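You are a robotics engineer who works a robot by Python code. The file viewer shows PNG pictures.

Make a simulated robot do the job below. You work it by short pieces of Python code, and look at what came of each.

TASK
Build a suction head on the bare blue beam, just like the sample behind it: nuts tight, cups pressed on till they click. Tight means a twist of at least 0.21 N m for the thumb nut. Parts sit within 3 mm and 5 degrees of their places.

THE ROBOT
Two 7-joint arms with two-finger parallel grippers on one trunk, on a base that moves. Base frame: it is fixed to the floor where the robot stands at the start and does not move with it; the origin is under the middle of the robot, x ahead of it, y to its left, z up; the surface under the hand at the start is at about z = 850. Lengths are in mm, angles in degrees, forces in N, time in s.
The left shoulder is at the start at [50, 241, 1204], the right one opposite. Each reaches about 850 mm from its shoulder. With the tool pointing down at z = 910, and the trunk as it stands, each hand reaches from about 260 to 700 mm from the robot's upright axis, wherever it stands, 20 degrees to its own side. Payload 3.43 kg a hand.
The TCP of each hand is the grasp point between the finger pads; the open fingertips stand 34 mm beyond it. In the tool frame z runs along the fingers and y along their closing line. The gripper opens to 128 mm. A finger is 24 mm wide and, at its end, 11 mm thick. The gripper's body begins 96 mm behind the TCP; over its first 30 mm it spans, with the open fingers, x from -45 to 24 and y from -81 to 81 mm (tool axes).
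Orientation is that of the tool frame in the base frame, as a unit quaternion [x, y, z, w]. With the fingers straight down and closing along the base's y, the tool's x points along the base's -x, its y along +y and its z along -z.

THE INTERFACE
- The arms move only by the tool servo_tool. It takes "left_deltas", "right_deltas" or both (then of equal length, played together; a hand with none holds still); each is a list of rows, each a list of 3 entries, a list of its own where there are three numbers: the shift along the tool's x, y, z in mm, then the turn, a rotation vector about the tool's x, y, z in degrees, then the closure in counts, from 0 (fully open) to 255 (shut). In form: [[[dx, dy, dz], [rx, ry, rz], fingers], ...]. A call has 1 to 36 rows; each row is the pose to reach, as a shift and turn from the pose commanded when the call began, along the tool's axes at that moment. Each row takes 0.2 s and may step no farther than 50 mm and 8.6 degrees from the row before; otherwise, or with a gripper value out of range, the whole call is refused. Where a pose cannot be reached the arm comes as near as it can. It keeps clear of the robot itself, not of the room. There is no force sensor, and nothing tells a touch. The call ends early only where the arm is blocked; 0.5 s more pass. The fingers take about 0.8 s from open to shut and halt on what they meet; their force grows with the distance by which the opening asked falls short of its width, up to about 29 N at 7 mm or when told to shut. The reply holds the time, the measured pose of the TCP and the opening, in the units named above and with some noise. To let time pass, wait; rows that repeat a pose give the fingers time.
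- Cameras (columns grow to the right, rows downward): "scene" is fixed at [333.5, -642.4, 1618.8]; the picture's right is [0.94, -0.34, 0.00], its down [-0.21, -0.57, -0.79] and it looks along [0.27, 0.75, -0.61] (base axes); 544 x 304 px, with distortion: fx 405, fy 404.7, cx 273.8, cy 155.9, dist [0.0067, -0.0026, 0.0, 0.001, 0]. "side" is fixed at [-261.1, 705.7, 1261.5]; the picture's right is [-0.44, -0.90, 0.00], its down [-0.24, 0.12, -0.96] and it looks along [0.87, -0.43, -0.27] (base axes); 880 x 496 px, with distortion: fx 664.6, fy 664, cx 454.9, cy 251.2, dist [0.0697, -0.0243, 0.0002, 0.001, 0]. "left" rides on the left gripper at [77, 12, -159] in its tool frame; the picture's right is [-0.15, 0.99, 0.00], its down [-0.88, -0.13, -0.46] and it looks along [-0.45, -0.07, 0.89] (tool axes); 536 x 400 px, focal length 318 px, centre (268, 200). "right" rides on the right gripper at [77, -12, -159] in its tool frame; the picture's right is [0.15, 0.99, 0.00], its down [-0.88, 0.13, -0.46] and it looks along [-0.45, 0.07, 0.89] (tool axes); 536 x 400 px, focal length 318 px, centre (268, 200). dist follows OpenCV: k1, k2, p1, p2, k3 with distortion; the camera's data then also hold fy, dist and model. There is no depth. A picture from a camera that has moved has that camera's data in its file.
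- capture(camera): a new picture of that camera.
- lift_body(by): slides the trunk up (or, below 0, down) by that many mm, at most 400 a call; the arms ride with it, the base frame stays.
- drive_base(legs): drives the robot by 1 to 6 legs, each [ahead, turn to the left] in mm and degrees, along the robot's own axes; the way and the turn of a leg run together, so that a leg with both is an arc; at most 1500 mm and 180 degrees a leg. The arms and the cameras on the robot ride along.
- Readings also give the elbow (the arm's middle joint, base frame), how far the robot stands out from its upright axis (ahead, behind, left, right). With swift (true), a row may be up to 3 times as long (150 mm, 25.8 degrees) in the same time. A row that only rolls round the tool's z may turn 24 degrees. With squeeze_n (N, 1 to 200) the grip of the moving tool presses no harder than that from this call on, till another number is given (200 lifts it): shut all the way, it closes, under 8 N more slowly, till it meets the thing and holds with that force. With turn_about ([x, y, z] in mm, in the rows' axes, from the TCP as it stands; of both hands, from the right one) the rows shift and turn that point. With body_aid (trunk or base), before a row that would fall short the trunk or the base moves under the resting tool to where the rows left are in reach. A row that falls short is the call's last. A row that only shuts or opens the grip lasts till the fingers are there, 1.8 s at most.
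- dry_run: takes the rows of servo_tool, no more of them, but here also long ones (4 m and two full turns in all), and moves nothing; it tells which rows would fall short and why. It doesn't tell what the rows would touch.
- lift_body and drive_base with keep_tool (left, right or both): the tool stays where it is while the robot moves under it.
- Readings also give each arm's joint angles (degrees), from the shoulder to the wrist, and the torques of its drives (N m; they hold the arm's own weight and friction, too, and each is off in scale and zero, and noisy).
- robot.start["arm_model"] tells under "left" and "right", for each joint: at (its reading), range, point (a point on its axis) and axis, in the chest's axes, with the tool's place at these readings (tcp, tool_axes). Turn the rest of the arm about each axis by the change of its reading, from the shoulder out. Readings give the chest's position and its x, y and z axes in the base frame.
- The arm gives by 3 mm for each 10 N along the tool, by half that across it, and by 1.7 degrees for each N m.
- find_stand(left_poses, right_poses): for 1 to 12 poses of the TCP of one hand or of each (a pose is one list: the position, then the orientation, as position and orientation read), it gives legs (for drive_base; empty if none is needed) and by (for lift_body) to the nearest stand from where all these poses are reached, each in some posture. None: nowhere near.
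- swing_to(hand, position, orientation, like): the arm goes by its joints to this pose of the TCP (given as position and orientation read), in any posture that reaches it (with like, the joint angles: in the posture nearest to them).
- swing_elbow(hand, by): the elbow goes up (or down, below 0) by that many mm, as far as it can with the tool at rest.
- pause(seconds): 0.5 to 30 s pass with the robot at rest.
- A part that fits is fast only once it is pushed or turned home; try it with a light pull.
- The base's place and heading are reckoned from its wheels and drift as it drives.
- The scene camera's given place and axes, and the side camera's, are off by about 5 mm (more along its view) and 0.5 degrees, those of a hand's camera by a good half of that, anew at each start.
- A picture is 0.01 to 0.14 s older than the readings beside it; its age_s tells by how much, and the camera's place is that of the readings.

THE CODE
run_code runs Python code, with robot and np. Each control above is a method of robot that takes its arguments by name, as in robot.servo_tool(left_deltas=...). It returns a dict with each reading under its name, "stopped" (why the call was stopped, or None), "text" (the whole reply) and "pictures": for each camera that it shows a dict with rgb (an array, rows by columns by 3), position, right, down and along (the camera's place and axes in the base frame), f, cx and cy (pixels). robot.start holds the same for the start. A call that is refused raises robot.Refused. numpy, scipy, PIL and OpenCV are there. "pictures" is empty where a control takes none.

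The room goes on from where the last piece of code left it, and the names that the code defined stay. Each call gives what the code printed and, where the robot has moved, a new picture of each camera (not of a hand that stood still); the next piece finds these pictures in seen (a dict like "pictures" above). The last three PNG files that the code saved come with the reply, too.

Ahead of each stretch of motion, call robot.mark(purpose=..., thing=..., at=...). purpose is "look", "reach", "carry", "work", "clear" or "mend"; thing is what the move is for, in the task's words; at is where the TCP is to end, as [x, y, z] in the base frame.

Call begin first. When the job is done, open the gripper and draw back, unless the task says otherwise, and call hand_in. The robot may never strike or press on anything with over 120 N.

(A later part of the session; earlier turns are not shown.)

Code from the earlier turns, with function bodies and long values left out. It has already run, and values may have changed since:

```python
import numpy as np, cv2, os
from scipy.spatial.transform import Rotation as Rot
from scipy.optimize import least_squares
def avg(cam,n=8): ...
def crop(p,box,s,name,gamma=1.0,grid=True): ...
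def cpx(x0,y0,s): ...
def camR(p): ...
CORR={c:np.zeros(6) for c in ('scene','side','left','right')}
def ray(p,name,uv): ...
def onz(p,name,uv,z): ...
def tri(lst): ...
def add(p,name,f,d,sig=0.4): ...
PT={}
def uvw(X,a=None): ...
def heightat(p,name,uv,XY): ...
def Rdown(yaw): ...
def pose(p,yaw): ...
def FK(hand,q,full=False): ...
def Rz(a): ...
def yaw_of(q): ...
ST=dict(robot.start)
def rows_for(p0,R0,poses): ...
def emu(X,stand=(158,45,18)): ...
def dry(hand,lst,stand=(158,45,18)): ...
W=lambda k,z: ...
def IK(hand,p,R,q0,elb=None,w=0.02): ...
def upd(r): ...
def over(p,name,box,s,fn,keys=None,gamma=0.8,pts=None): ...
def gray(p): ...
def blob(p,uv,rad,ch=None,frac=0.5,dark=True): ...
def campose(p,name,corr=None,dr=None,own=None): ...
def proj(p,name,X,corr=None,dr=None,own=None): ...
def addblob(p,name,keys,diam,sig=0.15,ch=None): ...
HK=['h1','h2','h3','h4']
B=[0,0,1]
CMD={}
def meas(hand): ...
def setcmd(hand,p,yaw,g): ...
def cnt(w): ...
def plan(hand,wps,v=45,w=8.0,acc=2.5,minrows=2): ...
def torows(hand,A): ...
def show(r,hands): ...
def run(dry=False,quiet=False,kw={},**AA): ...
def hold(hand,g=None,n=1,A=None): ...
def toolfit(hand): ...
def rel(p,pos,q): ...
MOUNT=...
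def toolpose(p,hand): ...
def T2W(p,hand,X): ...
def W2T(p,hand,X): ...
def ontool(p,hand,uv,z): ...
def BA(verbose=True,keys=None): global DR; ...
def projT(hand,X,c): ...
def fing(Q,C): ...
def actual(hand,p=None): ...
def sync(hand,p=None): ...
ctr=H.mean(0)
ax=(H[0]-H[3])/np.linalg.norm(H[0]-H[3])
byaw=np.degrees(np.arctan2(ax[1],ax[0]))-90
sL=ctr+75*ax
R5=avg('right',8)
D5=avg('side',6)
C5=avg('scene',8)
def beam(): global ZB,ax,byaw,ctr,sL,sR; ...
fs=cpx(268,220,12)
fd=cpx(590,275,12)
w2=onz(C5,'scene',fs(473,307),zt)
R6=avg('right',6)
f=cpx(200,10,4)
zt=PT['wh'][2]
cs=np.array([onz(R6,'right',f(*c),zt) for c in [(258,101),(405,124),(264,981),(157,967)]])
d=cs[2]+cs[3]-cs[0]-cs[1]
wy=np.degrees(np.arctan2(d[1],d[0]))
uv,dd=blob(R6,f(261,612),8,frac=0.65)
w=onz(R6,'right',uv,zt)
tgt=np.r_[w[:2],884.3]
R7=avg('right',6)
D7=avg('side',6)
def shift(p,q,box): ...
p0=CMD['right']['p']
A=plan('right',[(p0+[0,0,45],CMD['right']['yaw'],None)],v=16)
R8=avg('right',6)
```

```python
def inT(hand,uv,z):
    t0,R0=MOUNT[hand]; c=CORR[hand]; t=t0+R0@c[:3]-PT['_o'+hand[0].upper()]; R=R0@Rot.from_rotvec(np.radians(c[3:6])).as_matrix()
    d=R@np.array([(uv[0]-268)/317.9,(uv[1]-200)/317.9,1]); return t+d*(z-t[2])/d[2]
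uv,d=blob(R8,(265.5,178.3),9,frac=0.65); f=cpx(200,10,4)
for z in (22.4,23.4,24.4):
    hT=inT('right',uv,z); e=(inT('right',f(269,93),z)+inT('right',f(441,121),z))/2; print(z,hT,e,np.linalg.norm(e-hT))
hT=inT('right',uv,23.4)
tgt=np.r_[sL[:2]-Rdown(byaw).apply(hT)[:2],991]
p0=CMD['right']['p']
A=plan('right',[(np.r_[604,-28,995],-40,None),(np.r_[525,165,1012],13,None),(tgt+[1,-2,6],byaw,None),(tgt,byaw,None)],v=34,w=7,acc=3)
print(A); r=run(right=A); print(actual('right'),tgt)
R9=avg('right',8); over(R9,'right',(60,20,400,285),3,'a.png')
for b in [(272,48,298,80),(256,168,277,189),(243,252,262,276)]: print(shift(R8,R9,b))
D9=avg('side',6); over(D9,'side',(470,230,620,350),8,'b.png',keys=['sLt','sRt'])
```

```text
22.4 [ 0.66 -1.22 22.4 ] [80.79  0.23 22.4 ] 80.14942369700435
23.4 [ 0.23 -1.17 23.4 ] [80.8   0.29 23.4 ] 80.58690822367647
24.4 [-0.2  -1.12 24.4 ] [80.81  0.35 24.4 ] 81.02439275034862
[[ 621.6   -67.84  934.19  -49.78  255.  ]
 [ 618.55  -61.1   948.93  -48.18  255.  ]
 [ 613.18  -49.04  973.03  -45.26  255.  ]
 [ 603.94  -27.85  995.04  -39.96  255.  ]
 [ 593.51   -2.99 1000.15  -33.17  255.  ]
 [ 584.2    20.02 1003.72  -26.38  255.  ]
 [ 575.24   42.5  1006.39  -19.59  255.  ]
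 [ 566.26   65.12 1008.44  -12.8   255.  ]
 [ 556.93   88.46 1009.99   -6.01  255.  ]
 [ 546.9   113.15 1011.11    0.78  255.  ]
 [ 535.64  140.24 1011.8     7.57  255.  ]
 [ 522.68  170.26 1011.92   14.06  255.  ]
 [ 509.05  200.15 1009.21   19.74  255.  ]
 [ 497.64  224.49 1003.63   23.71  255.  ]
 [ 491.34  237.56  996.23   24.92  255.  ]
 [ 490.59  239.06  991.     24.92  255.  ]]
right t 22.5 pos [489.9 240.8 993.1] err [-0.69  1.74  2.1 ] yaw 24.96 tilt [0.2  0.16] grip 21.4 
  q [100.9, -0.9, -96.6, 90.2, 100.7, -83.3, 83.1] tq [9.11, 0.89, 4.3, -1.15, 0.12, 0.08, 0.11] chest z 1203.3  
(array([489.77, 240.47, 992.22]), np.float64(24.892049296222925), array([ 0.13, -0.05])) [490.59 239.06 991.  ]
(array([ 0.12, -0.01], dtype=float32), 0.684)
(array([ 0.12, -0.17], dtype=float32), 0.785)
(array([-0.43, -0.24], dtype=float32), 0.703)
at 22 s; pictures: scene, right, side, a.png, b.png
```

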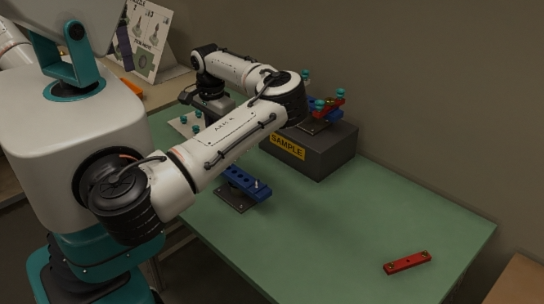

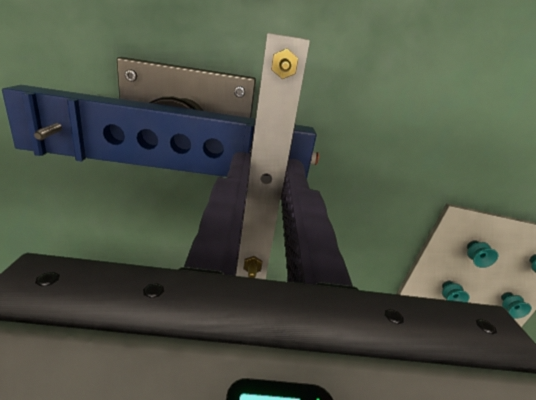

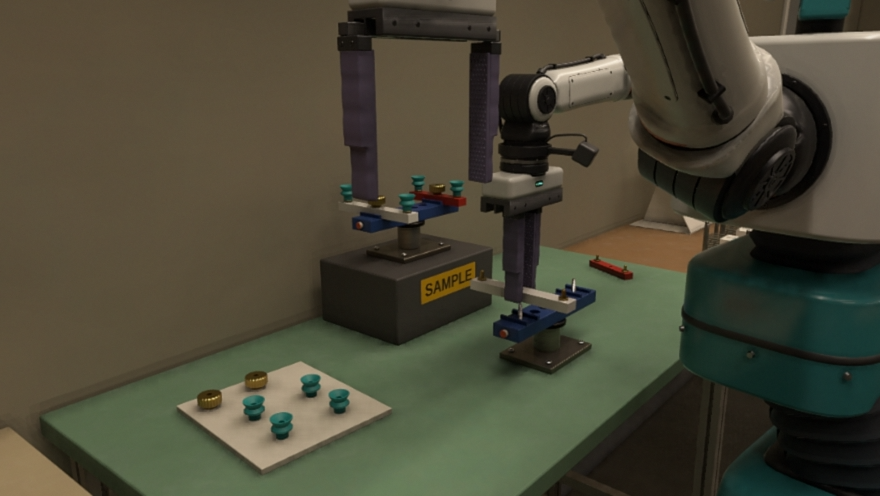

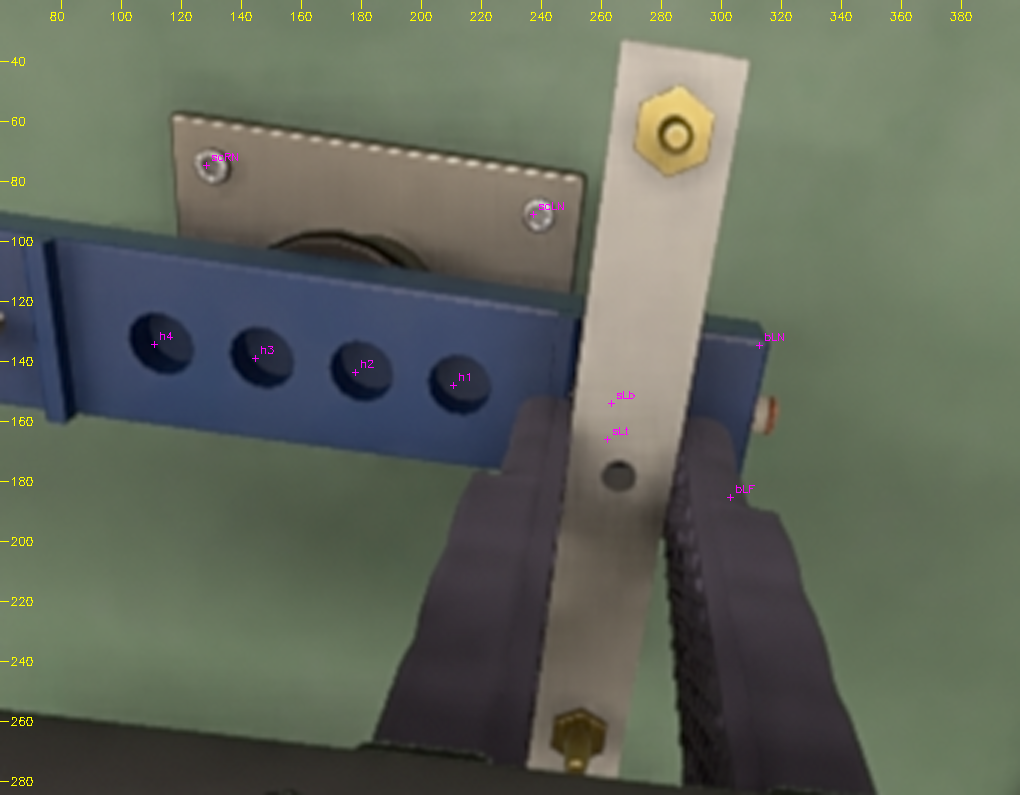

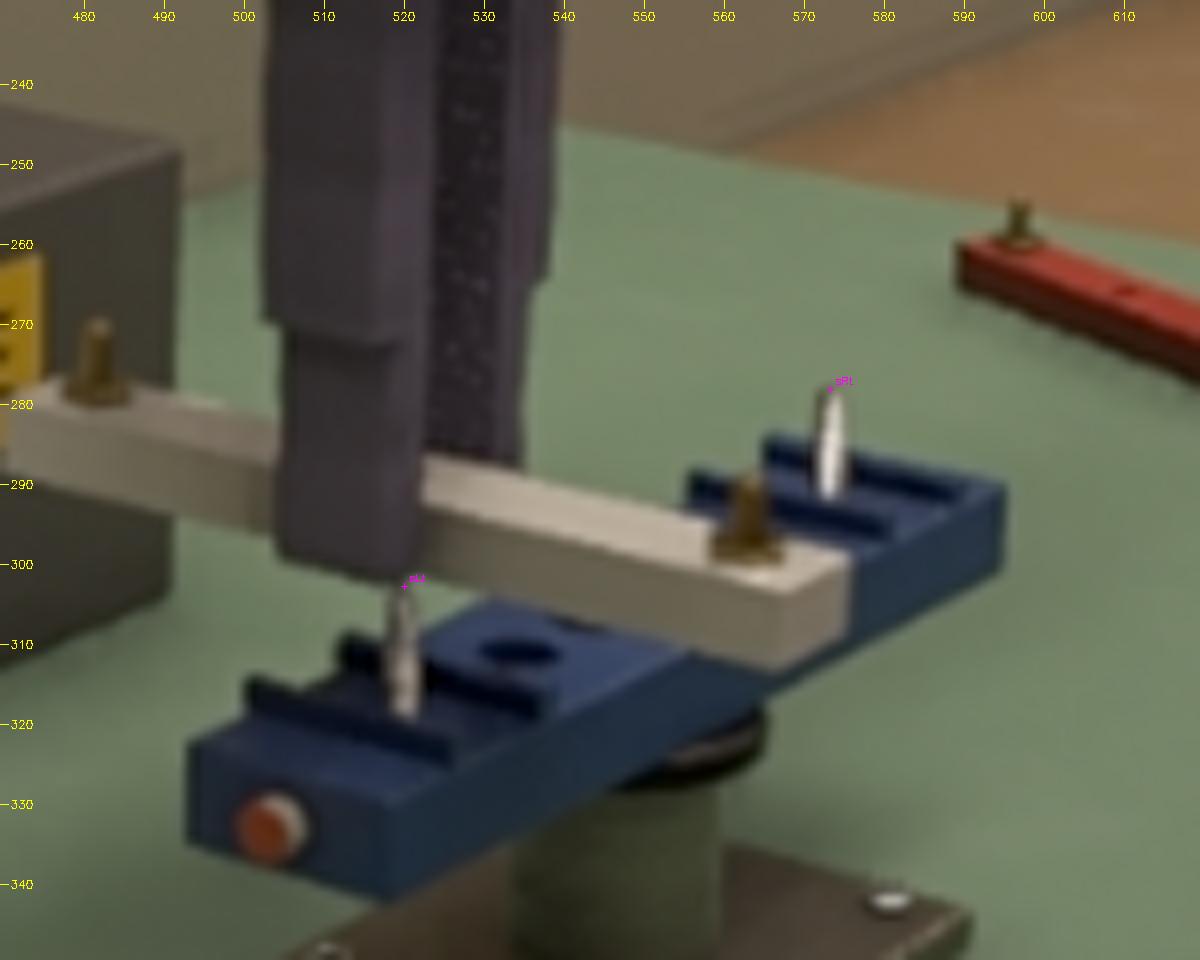

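```python
def camT(hand):
    t0,R0=MOUNT[hand]; c=CORR[hand]; return t0+R0@c[:3]-PT['_o'+hand[0].upper()], R0@Rot.from_rotvec(np.radians(c[3:6])).as_matrix()
def pT(hand,X):
    t,R=camT(hand); q=(np.atleast_2d(X)-t)@R; o=np.stack([317.9*q[:,0]/q[:,2]+268,317.9*q[:,1]/q[:,2]+200],1); return o[0] if np.ndim(X)==1 else o
def localize(p,hand,obs,verbose=True):
    """obs: list (Xworld, uv, sigma) -> true tool pose (t,R) in the model frame"""
    t0,R0=toolpose(p,hand); X=np.array([o[0] for o in obs]);U=np.array([o[1] for o in obs]);S=np.array([o[2] for o in obs])[:,None]
    def pose_(x): return t0+x[:3],Rot.from_rotvec(np.radians(x[3:])).as_matrix()@R0
    def res(x):
        t,R=pose_(x); return np.r_[((pT(hand,(X-t)@R)-U)/S).ravel(),x[:3]/1.5,x[3:]/[.1,.1,.15]]
    s=least_squares(res,np.zeros(6),loss='soft_l1',f_scale=2); t,R=pose_(s.x)
    if verbose: print('loc',t,'yaw %.2f'%np.degrees(np.arctan2(-R[1,0],-R[0,0])),'tilt',np.degrees(R[:2,2]),'d',s.x,'res',np.round(np.linalg.norm(pT(hand,(X-t)@R)-U,axis=1),2))
    return t,R
def holeobs(p,hand,keys=HK):
    out=[]
    for k in keys:
        t,R=campose(p,hand); sc=p['f']/((PT[k]-t)@R[:,2]); uv,d=blob(p,proj(p,hand,PT[k]),14.5*sc*0.5*1.35+1,B); out.append((PT[k],uv,0.12))
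    return out
def edge_line(p,a,b,half=3,ch=None,n=25):
    g=(gray(p) if ch is None else p['flt']@np.array(ch,float)).astype(np.float32)
    from scipy.ndimage import map_coordinates
    a=np.array(a,float);b=np.array(b,float); d=(b-a)/np.linalg.norm(b-a); nrm=np.array([-d[1],d[0]]); s=np.linspace(-half,half,int(half*20)+1); out=[]
    for t in np.linspace(0,1,n):
        P=a+(b-a)*t+s[:,None]*nrm; v=map_coordinates(g,[P[:,1],P[:,0]],order=3); gr=np.abs(np.gradient(v)); w=np.clip(gr-0.5*gr.max(),0,None)
        out.append(a+(b-a)*t+nrm*(w*s).sum()/w.sum())
    return np.array(out)
def barT(p,hand,z,xs=(25,75),hw=11,xe=80,ch=None,c0=(0,0)):
    Y=[]
    for sg in(-1,1):
        e=edge_line(p,pT(hand,np.array([xs[0],sg*hw+c0[1],z])),pT(hand,np.array([xs[1],sg*hw+c0[1],z])),ch=ch); Q=np.array([inT(hand,u,z) for u in e]); Y.append(np.polyfit(Q[:,0],Q[:,1],1))
    e=edge_line(p,pT(hand,np.array([xe+c0[0],-8,z])),pT(hand,np.array([xe+c0[0],8,z])),half=4,ch=ch); Q=np.array([inT(hand,u,z) for u in e])
    m=(Y[0]+Y[1])/2; print('bar: y0 %.2f slope %.2f deg width %.2f end x %.2f'%(m[1],np.degrees(m[0]),np.polyval(Y[1]-Y[0],50),Q[:,0].mean())); return m,Q[:,0].mean()
uv,d=blob(R9,(265.7,178.2),8,frac=0.5); print(uv,d); hT=inT('right',uv,23.4); print('hole',hT)
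m,xe=barT(R9,'right',23.4)
t,R=localize(R9,'right',holeobs(R9,'right'))
sL=ctr+75.15*ax; sR=ctr-75.15*ax
print('stud in tool',(sL+[0,0,23]-t)@R,'cmd',CMD['right'])
```

```text
[265.73 178.47] 10.844150892394673
hole [ 0.31 -0.03 23.4 ]
bar: y0 -0.03 slope 0.19 deg width 22.34 end x 80.82
loc [490.34 239.35 992.36] yaw 24.98 tilt [ 0.14 -0.06] d [ 0.58 -0.74  0.04 -0.01 -0.01  0.09] res [0.04 0.03 0.01 0.03]
stud in tool [ 0.2  -1.3  43.87] cmd {'p': array([490.59, 239.06, 991.  ]), 'yaw': 24.915770420424792, 'g': 255.0}
at 22 s; pictures: none, as the robot has not moved
```

```python
def nudge(hand,dT=(0,0,0),dz=0,v=8,dyaw=0,g=None,minrows=2,go=True):
    c=CMD[hand]; p=c['p']+Rdown(c['yaw']).apply(np.array(dT,float))+[0,0,dz]
    A=plan(hand,[(p,c['yaw']+dyaw,g)],v=v,acc=1.5,minrows=minrows)
    return run(**{hand:A}) if go else A
nudge('right',(-0.1,-1.27,0),-7,v=5)
R10=avg('right',6); t,R=localize(R10,'right',holeobs(R10,'right'))
print('stud in tool',(sL+[0,0,23]-t)@R,'cmd',CMD['right']); crop(R10,(180,100,340,220),6,'a.png',0.7)
```

```text
right t 23.3 pos [491.2 237.5 984.6] err [-0.02 -0.45  0.6 ] yaw 24.96 tilt [0.2  0.16] grip 21.4 
  q [100.1, -0.6, -97.2, 90.6, 100.0, -82.7, 83.2] tq [9.37, 1.51, 4.32, -1.07, 0.05, 0.04, 0.1] chest z 1203.3  
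loc [491.29 237.36 984.65] yaw 25.06 tilt [0.11 0.09] d [ 0.08  0.83  0.56 -0.02 -0.01  0.05] res [0.09 0.09 0.06 0.06]
stud in tool [ 0.23  0.79 36.17] cmd {'p': array([491.22, 237.95, 984.  ]), 'yaw': 24.915770420424792, 'g': 255.0}
at 23 s; pictures: scene, right, side, a.png
```

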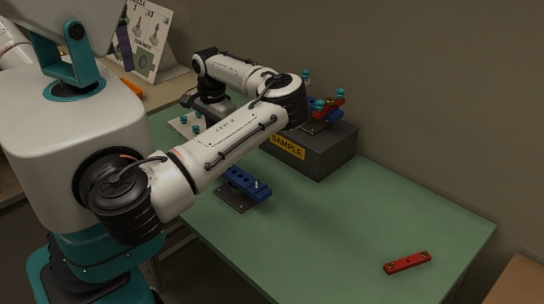

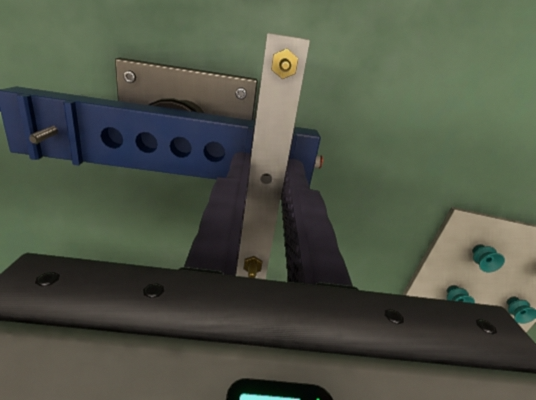

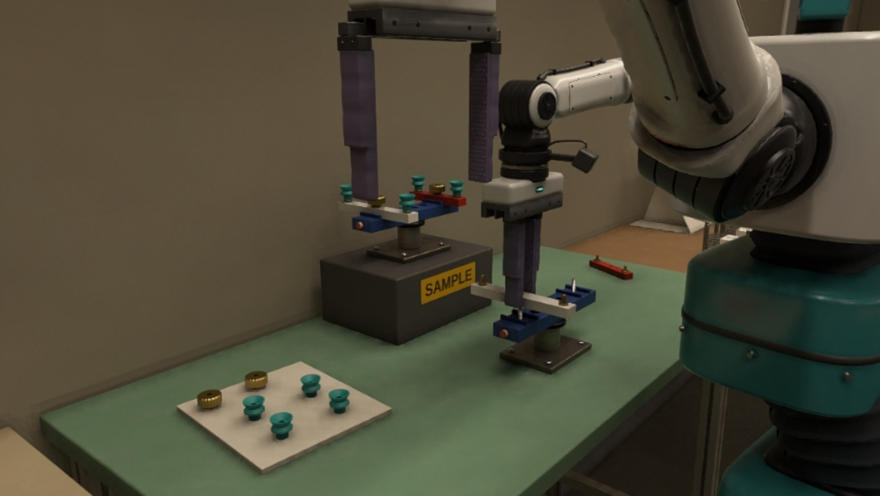

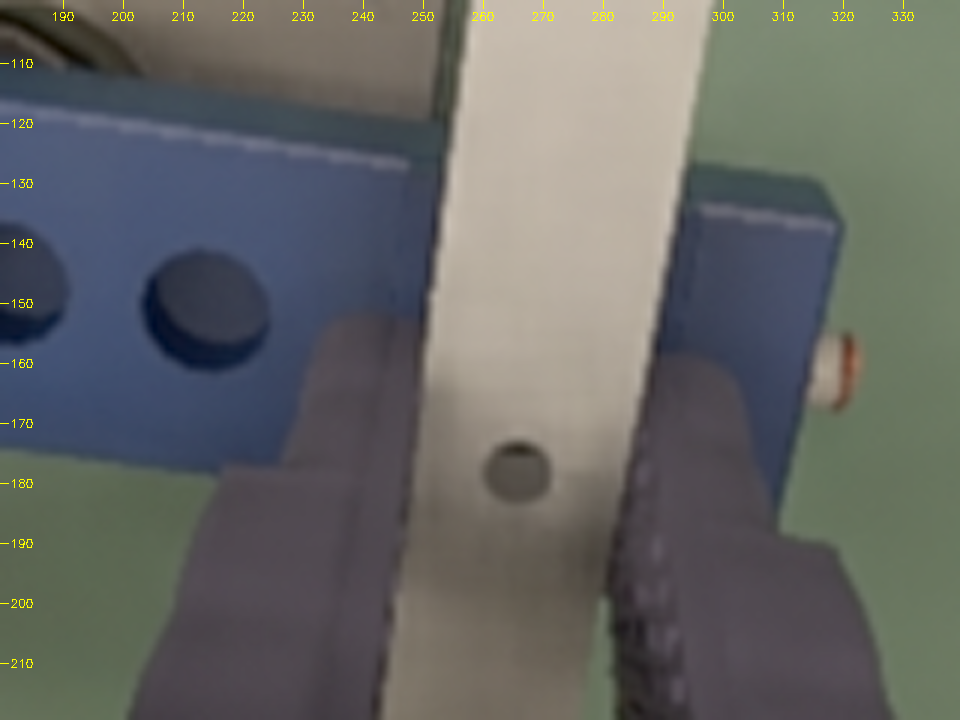

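```python
A=plan('right',[([491.05,238.5,981],byaw,None),([491.05,238.5,963.7],byaw,None)],v=4,acc=1.5)
r=run(right=A)
R11=avg('right',6); t,R=localize(R11,'right',holeobs(R11,'right'))
print('stud in tool',(sL+[0,0,23]-t)@R,'cmd',CMD['right']); crop(R11,(180,100,340,220),6,'a.png',0.7)
barT(R11,'right',23.4)
D=avg('side',6); crop(D,(465,270,605,350),8,'b.png',0.7)
```

```text
right t 24.8 pos [490.7 239.  967.9] err [-0.35  0.5   4.2 ] yaw 24.96 tilt [0.11 0.02] grip 21.4 
  q [98.4, -0.9, -98.5, 90.4, 98.3, -81.4, 83.3] tq [7.12, -0.02, 2.6, -0.83, -0.03, 0.23, 0.16] chest z 1202.5  
loc [490.5  238.05 968.81] yaw 25.22 tilt [ 0.11 -0.07] d [-0.36  0.75  0.64 -0.02 -0.01  0.3 ] res [0.41 0.35 0.11 0.1 ]
stud in tool [-0.26 -0.1  20.33] cmd {'p': array([491.05, 238.5 , 963.7 ]), 'yaw': 24.915770420424792, 'g': 255.0}
bar: y0 -0.01 slope 0.16 deg width 22.34 end x 80.81
at 25 s; pictures: scene, right, side, a.png, b.png
```

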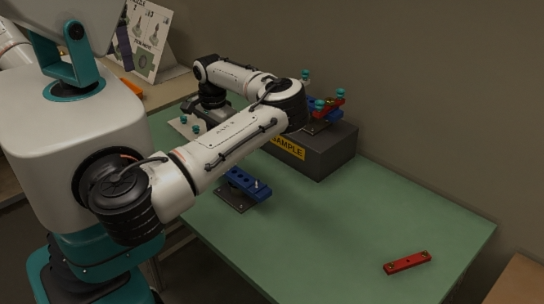

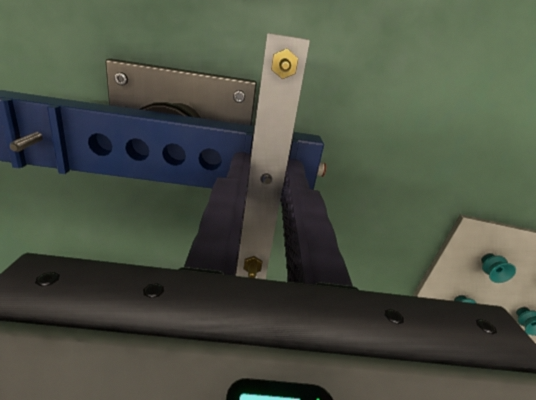

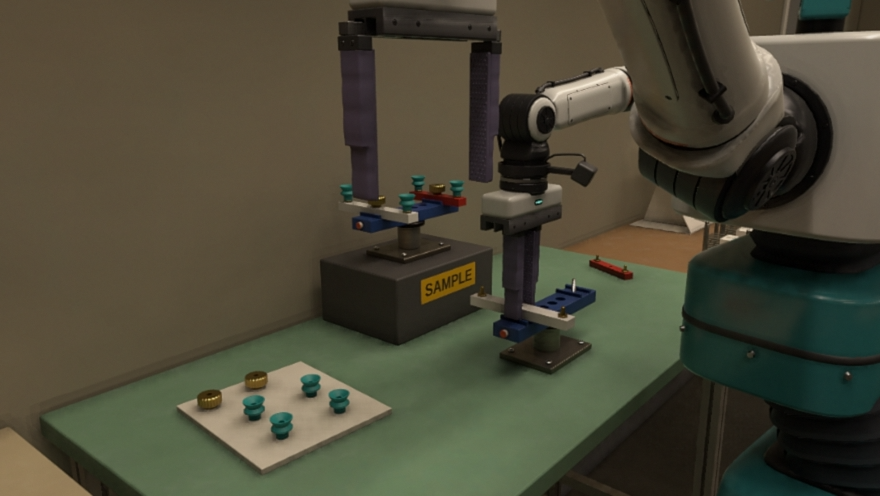

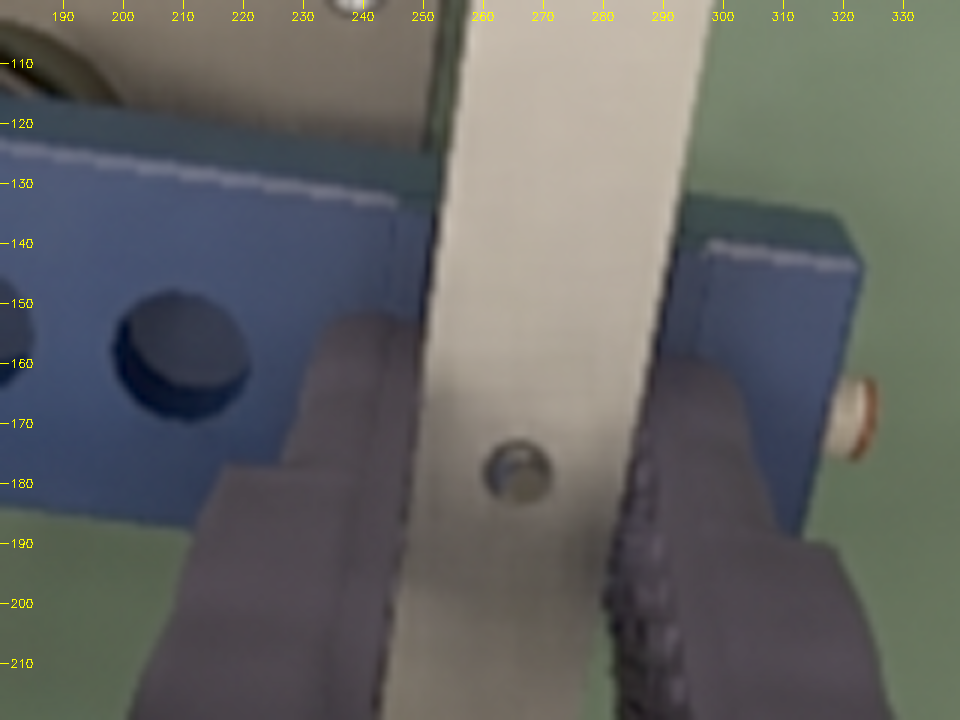

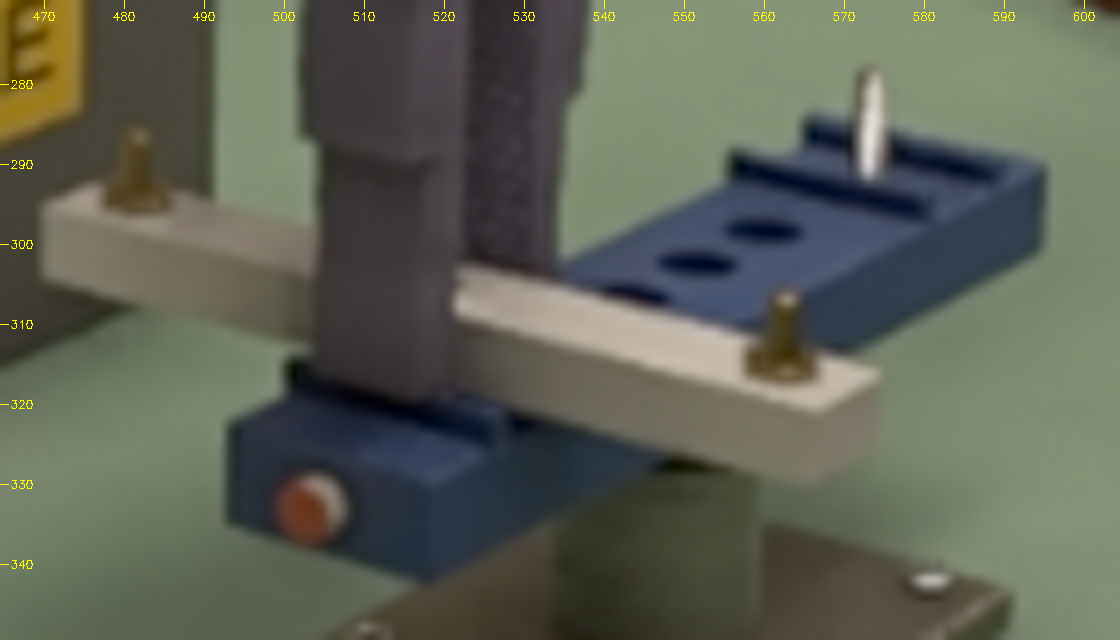

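```python
D=avg('side',16)
pts={}
for i,(x,y,z) in enumerate([(11.5,22,34),(-11.5,22,34),(11.5,11,34),(80.8,11,35.4),(80.8,11,23.4),(-80,11,35.4)]): pts[f'f{i}']=R@np.array([x,y,z])+t
for i,(u,v,z) in enumerate([(-21,90,4),(21,90,4),(-21,90,0),(-21,87,4),(-21,63,4)]): pts[f'r{i}']=ctr+Rz(byaw).apply([u,v,z])
over(D,'side',(490,295,550,335),20,'a.png',keys=[],pts=pts,gamma=0.55)
over(D,'side',(465,280,585,340),10,'c.png',keys=[],pts=pts,gamma=0.55)
L=avg('left',8); crop(L,(0,140,160,270),7,'b.png',0.7)
```

```text
at 25 s; pictures: a.png, c.png, b.png
```

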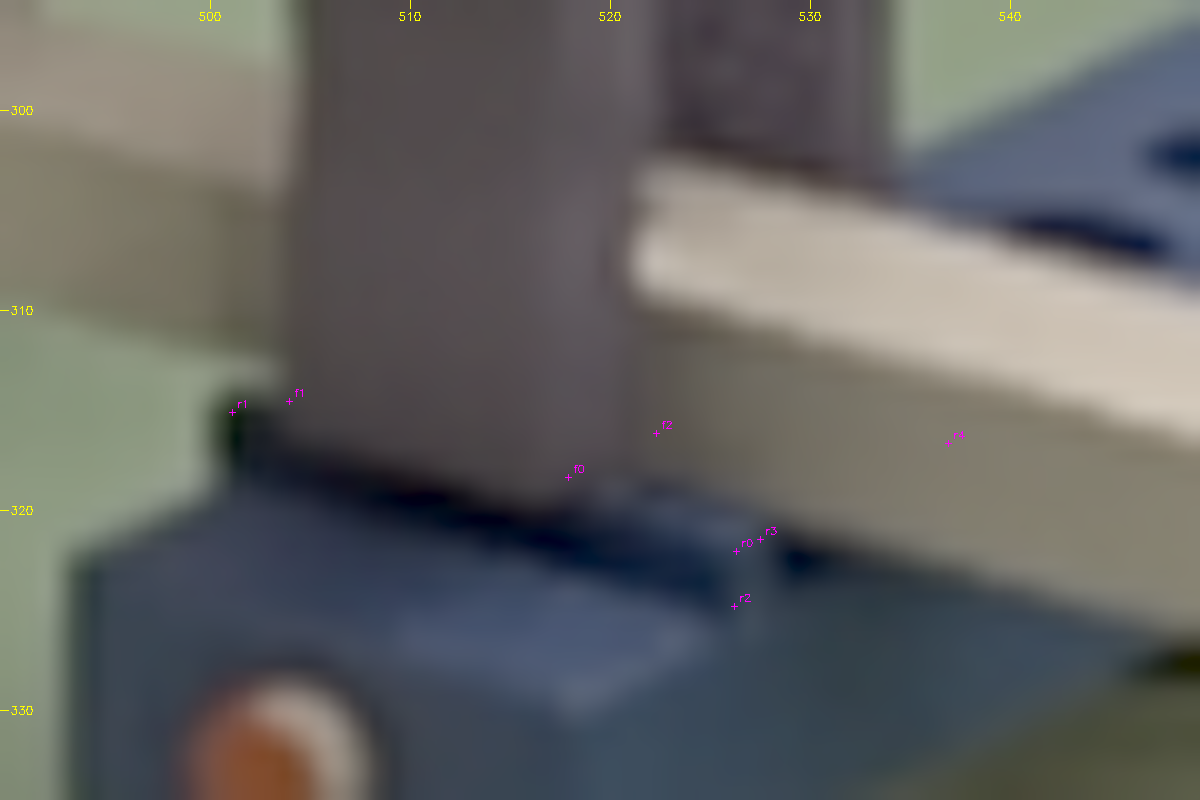

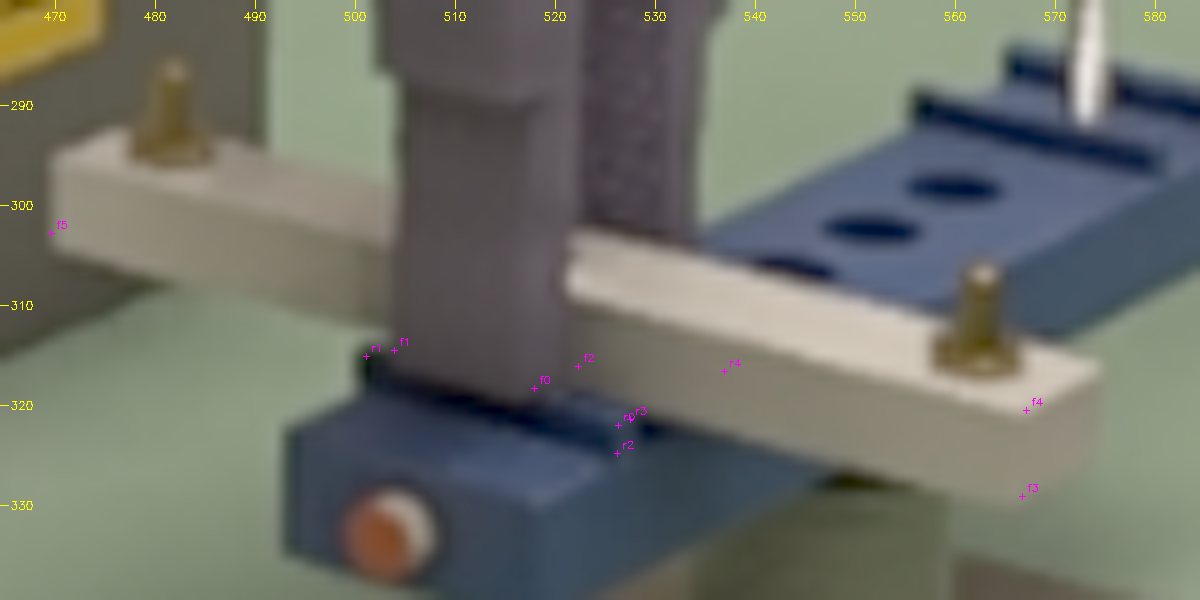

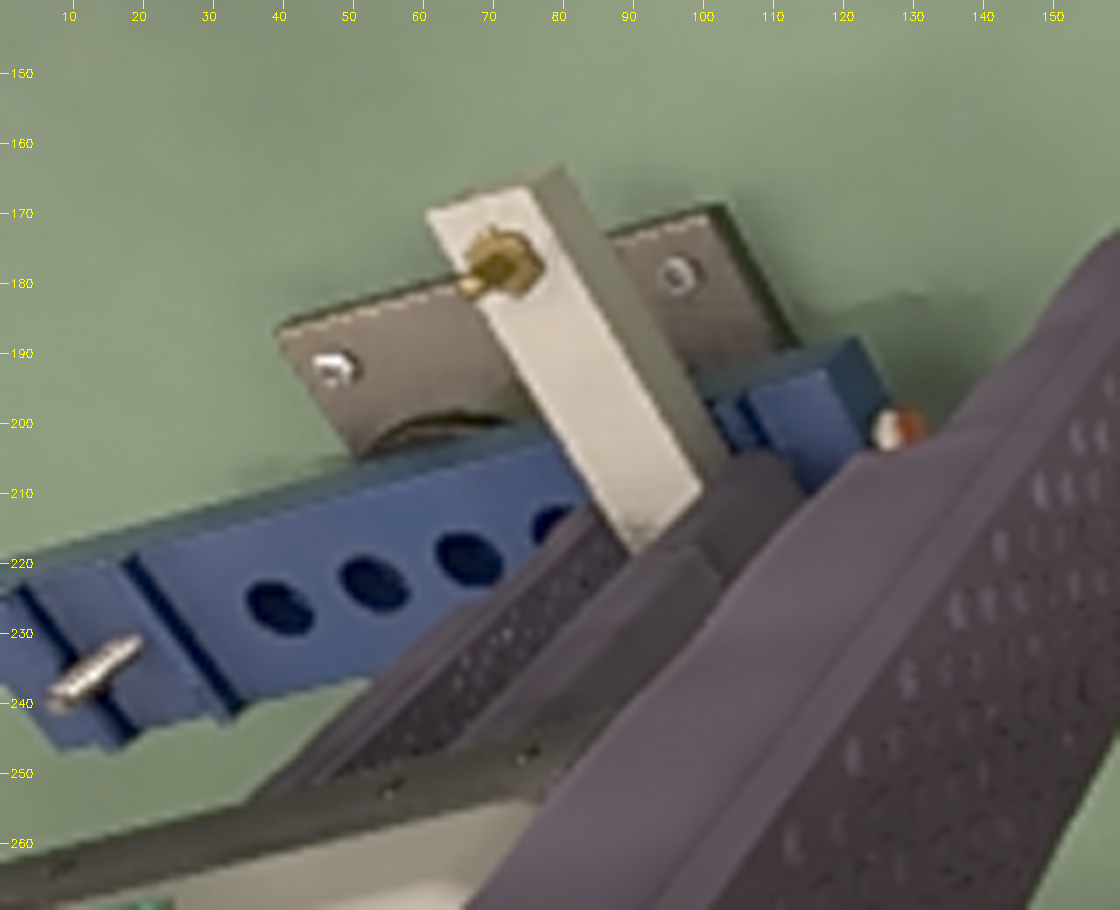

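```python
robot.mark(purpose='clear',thing='white bar',at=[491,238,990])
c=CMD['right']
A=np.array([[490.7,238.2,966,byaw,255],[490.7,238.2,966,byaw,cnt(36)]])
r=run(right=A)
R12=avg('right',6); crop(R12,(180,20,340,280),4,'a.png',0.7)
D=avg('side',8); crop(D,(465,270,605,350),8,'b.png',0.6)
```

```text
right t 25.7 pos [489.7 237.5 965.8] err [-1.  -0.7 -0.2] yaw 24.71 tilt [0. 0.] grip 36.3 
  q [98.3, -0.8, -98.6, 90.7, 98.2, -81.2, 83.5] tq [9.08, 1.4, 3.89, -0.67, -0.05, -0.19, 0.13] chest z 1202.2
at 26 s; pictures: scene, right, side, a.png, b.png
```

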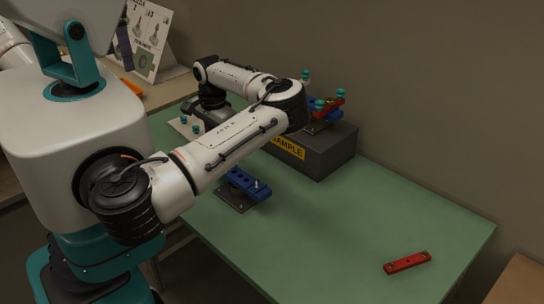

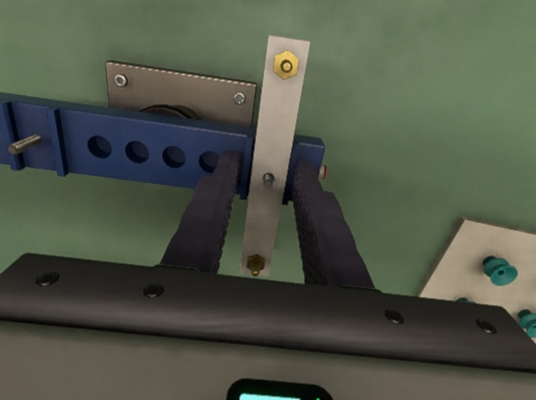

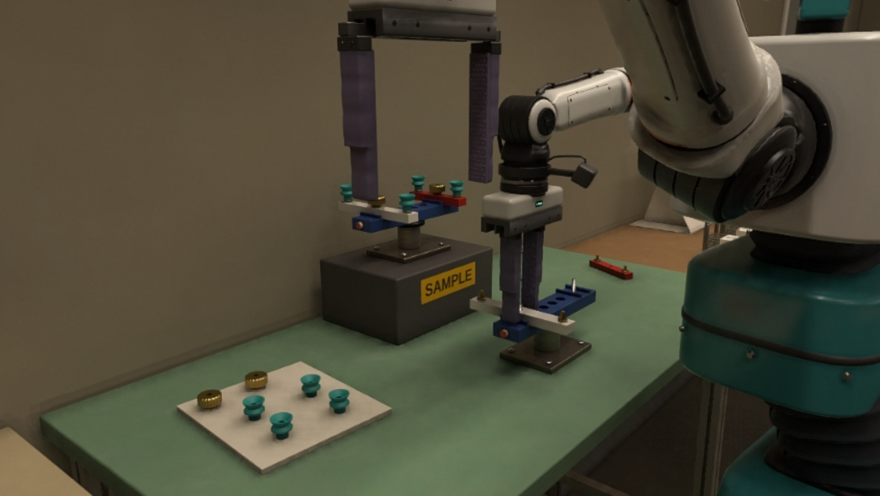

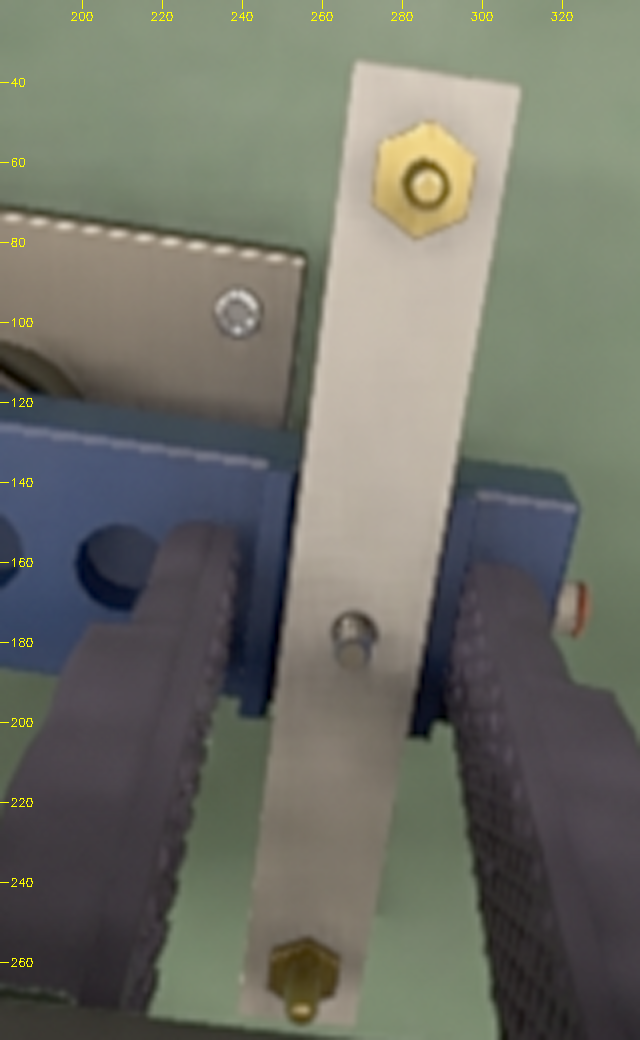

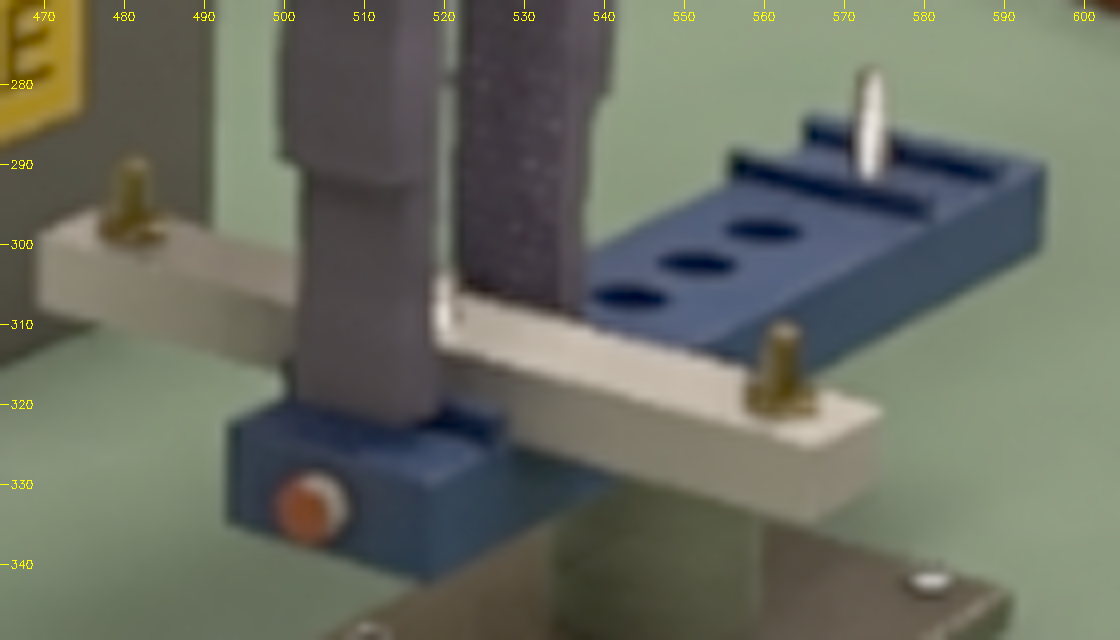

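```python
ry=np.degrees(np.arctan2(*(PT['rpF']-PT['rpN'])[[1,0]])); print(ry,PT['rh'])
tgt=np.r_[PT['rh'][:2],915]; p0=CMD['right']['p']
A=plan('right',[(p0+[0.5,-1,28],byaw,None),(np.r_[560,130,1022],20,cnt(42)),(np.r_[760,-120,985],5,None),(tgt+[-2,3,22],ry,None),(tgt,ry,None)],v=45,w=8)
print(A)
r=run(dry=True,right=A)
if 'every row' in r['text']:
    robot.mark(purpose='reach',thing='red bar',at=[float(tgt[0]),float(tgt[1]),885]); r=run(right=A); print(actual('right'),tgt)
    R13=avg('right',6); crop(R13,(200,40,340,260),5,'a.png')
    D13=avg('side',12); over(D13,'side',(465,270,605,350),8,'b.png',keys=[],gamma=0.6,pts={f'p{i}':sL+Rz(byaw).apply(x) for i,x in enumerate([(-80.4,11.1,12),(-80.4,11.1,0),(80.4,11.1,12),(80.4,11.1,0),(-80.4,-11.1,12)])})
```

```text
1.3596763505815597 [ 819.64 -190.39  860.85]
[[ 490.75  238.11  974.99   24.92  183.28]
 [ 493.49  233.35 1000.29   24.78  182.77]
 [ 515.84  197.37 1014.34   23.2   177.53]
 [ 539.87  159.89 1020.26   21.46  173.08]
 [ 565.11  122.78 1021.97   19.63  171.33]
 [ 591.67   86.56 1020.79   17.64  171.33]
 [ 619.02   51.02 1018.08   15.54  171.33]
 [ 646.91   16.03 1013.98   13.38  171.33]
 [ 675.16  -18.5  1008.6    11.2   171.33]
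 [ 703.58  -52.66 1001.97    9.04  171.33]
 [ 732.    -86.56  994.09    6.95  171.33]
 [ 760.24 -120.28  984.92    4.98  171.33]
 [ 788.14 -152.76  971.46    3.1   171.33]
 [ 813.09 -181.65  948.32    1.54  171.33]
 [ 819.27 -189.72  923.95    1.36  171.33]
 [ 819.64 -190.39  915.      1.36  171.33]]
16 rows every row is in reach
right t 29.3 pos [ 820.3 -188.6  913.5] err [ 0.66  1.79 -1.5 ] yaw 1.37 tilt [-0.11 -0.12] grip 41.5 
  q [90.9, 49.9, -103.2, 61.8, 96.4, -79.5, 28.0] tq [9.76, -0.07, 3.46, -0.46, 0.0, 0.06, 0.16] chest z 1205.3  
(array([ 820.21, -189.39,  913.11]), np.float64(1.41959068371117), array([-0.18, -0.25])) [ 819.64 -190.39  915.  ]
at 29 s; pictures: scene, right, side, a.png, b.png
```

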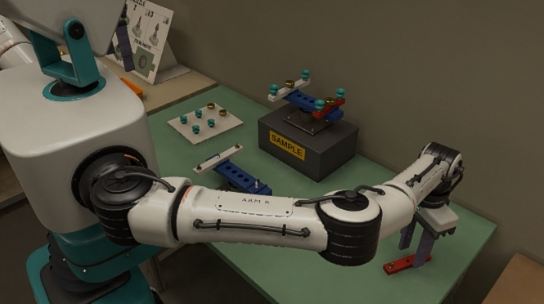

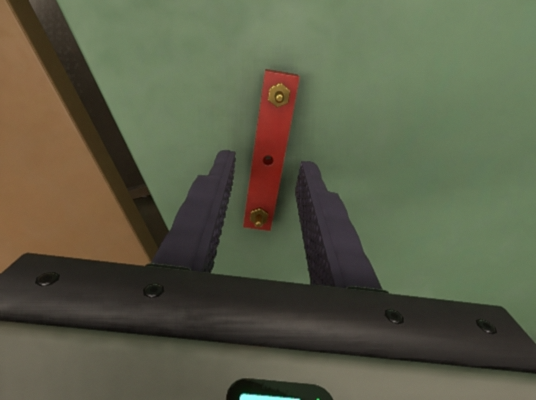

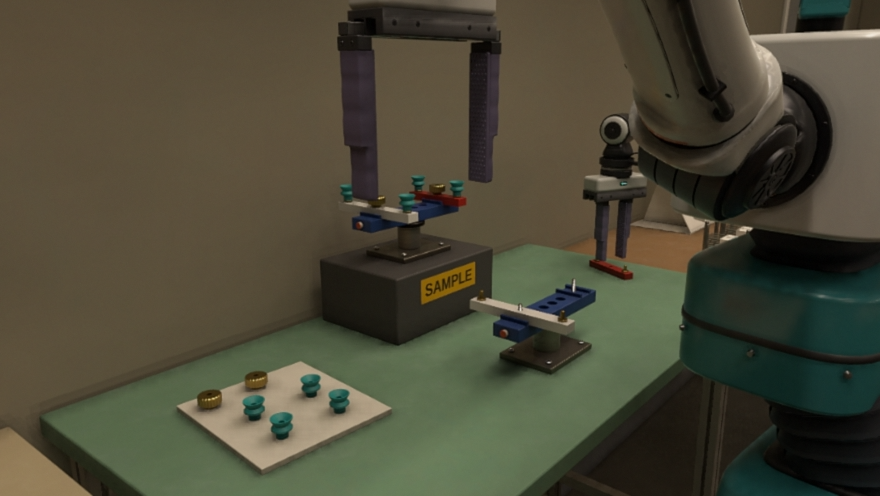

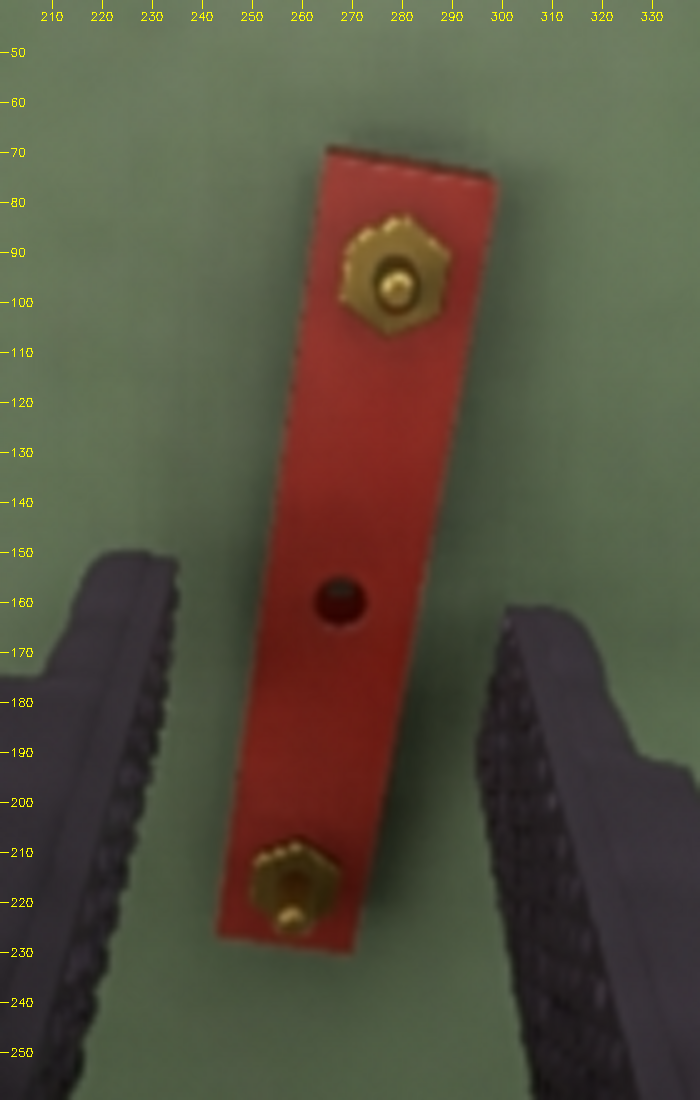

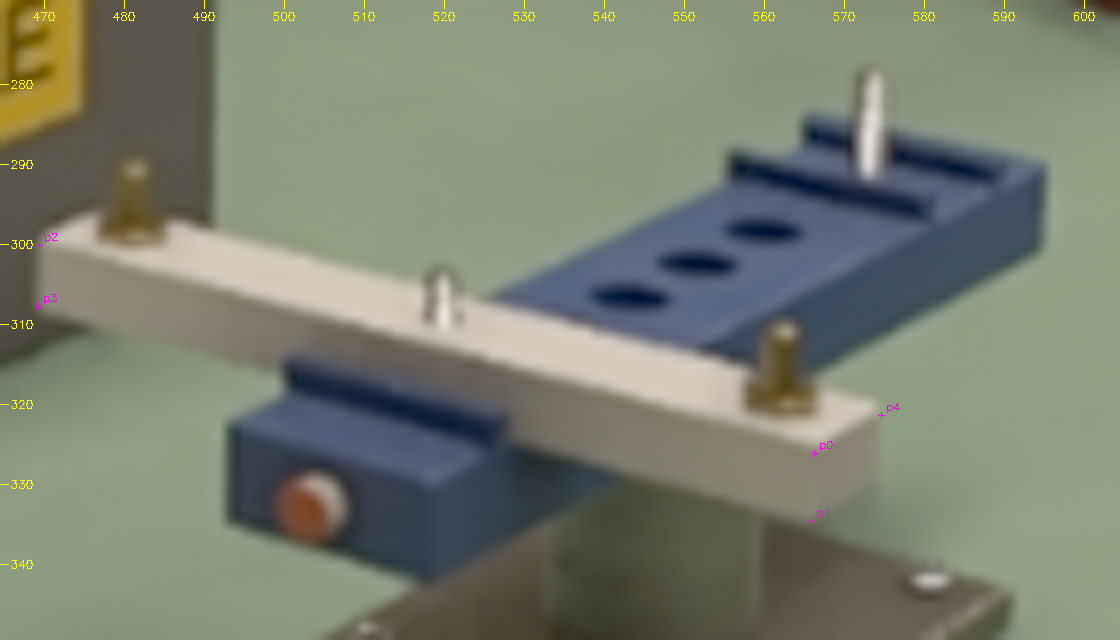

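```python
def est(hand,p=None):
    a,y,_=actual(hand,p); return (a+np.array(ST[hand+'_position']))/2,y
f=cpx(200,40,5); e,y=est('right',R13); zt=e[2]-860.9
cs=np.array([inT('right',f(*c),zt) for c in [(326,154),(499,181),(354,955),(216,936)]]); print(cs,cs.mean(0)); d=cs[0]+cs[1]-cs[2]-cs[3]; sl=np.degrees(np.arctan2(d[1],d[0])); print(sl,np.linalg.norm(d)/2)
h=inT('right',f(340,601),zt); print(h)
w=e+Rdown(y).apply(h); print(w,y-sl)
tgt=np.r_[w[:2],885.2]
A=plan('right',[(tgt,y-sl,cnt(34))],v=18)
A=np.vstack([A,hold('right',255,1,A)])
r=run(right=A); print(est('right'),tgt)
R14=avg('right',6); crop(R14,(200,40,340,260),5,'a.png')
```

```text
[[ 60.35  -9.35  52.41]
 [ 60.35  12.59  52.41]
 [-56.02  11.51  52.41]
 [-55.62 -10.54  52.41]] [ 2.26  1.05 52.41]
0.5602725981021699 116.17692177397495
[ 2.36  0.81 52.41]
[ 817.87 -188.24  860.9 ] 0.8593180856090166
right t 31.1 pos [ 818.  -188.5  885.1] err [ 0.13 -0.26 -0.1 ] yaw 0.92 tilt [ 0.   -0.23] grip 21.0 
  q [87.6, 49.7, -103.1, 61.6, 95.7, -76.3, 28.6] tq [10.01, 0.29, 3.26, -0.82, 0.15, -0.2, 0.09] chest z 1205.3  
(array([ 817.6 , -189.11,  885.31]), np.float64(0.982096418906771)) [ 817.87 -188.24  885.2 ]
at 31 s; pictures: scene, right, side, a.png
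```

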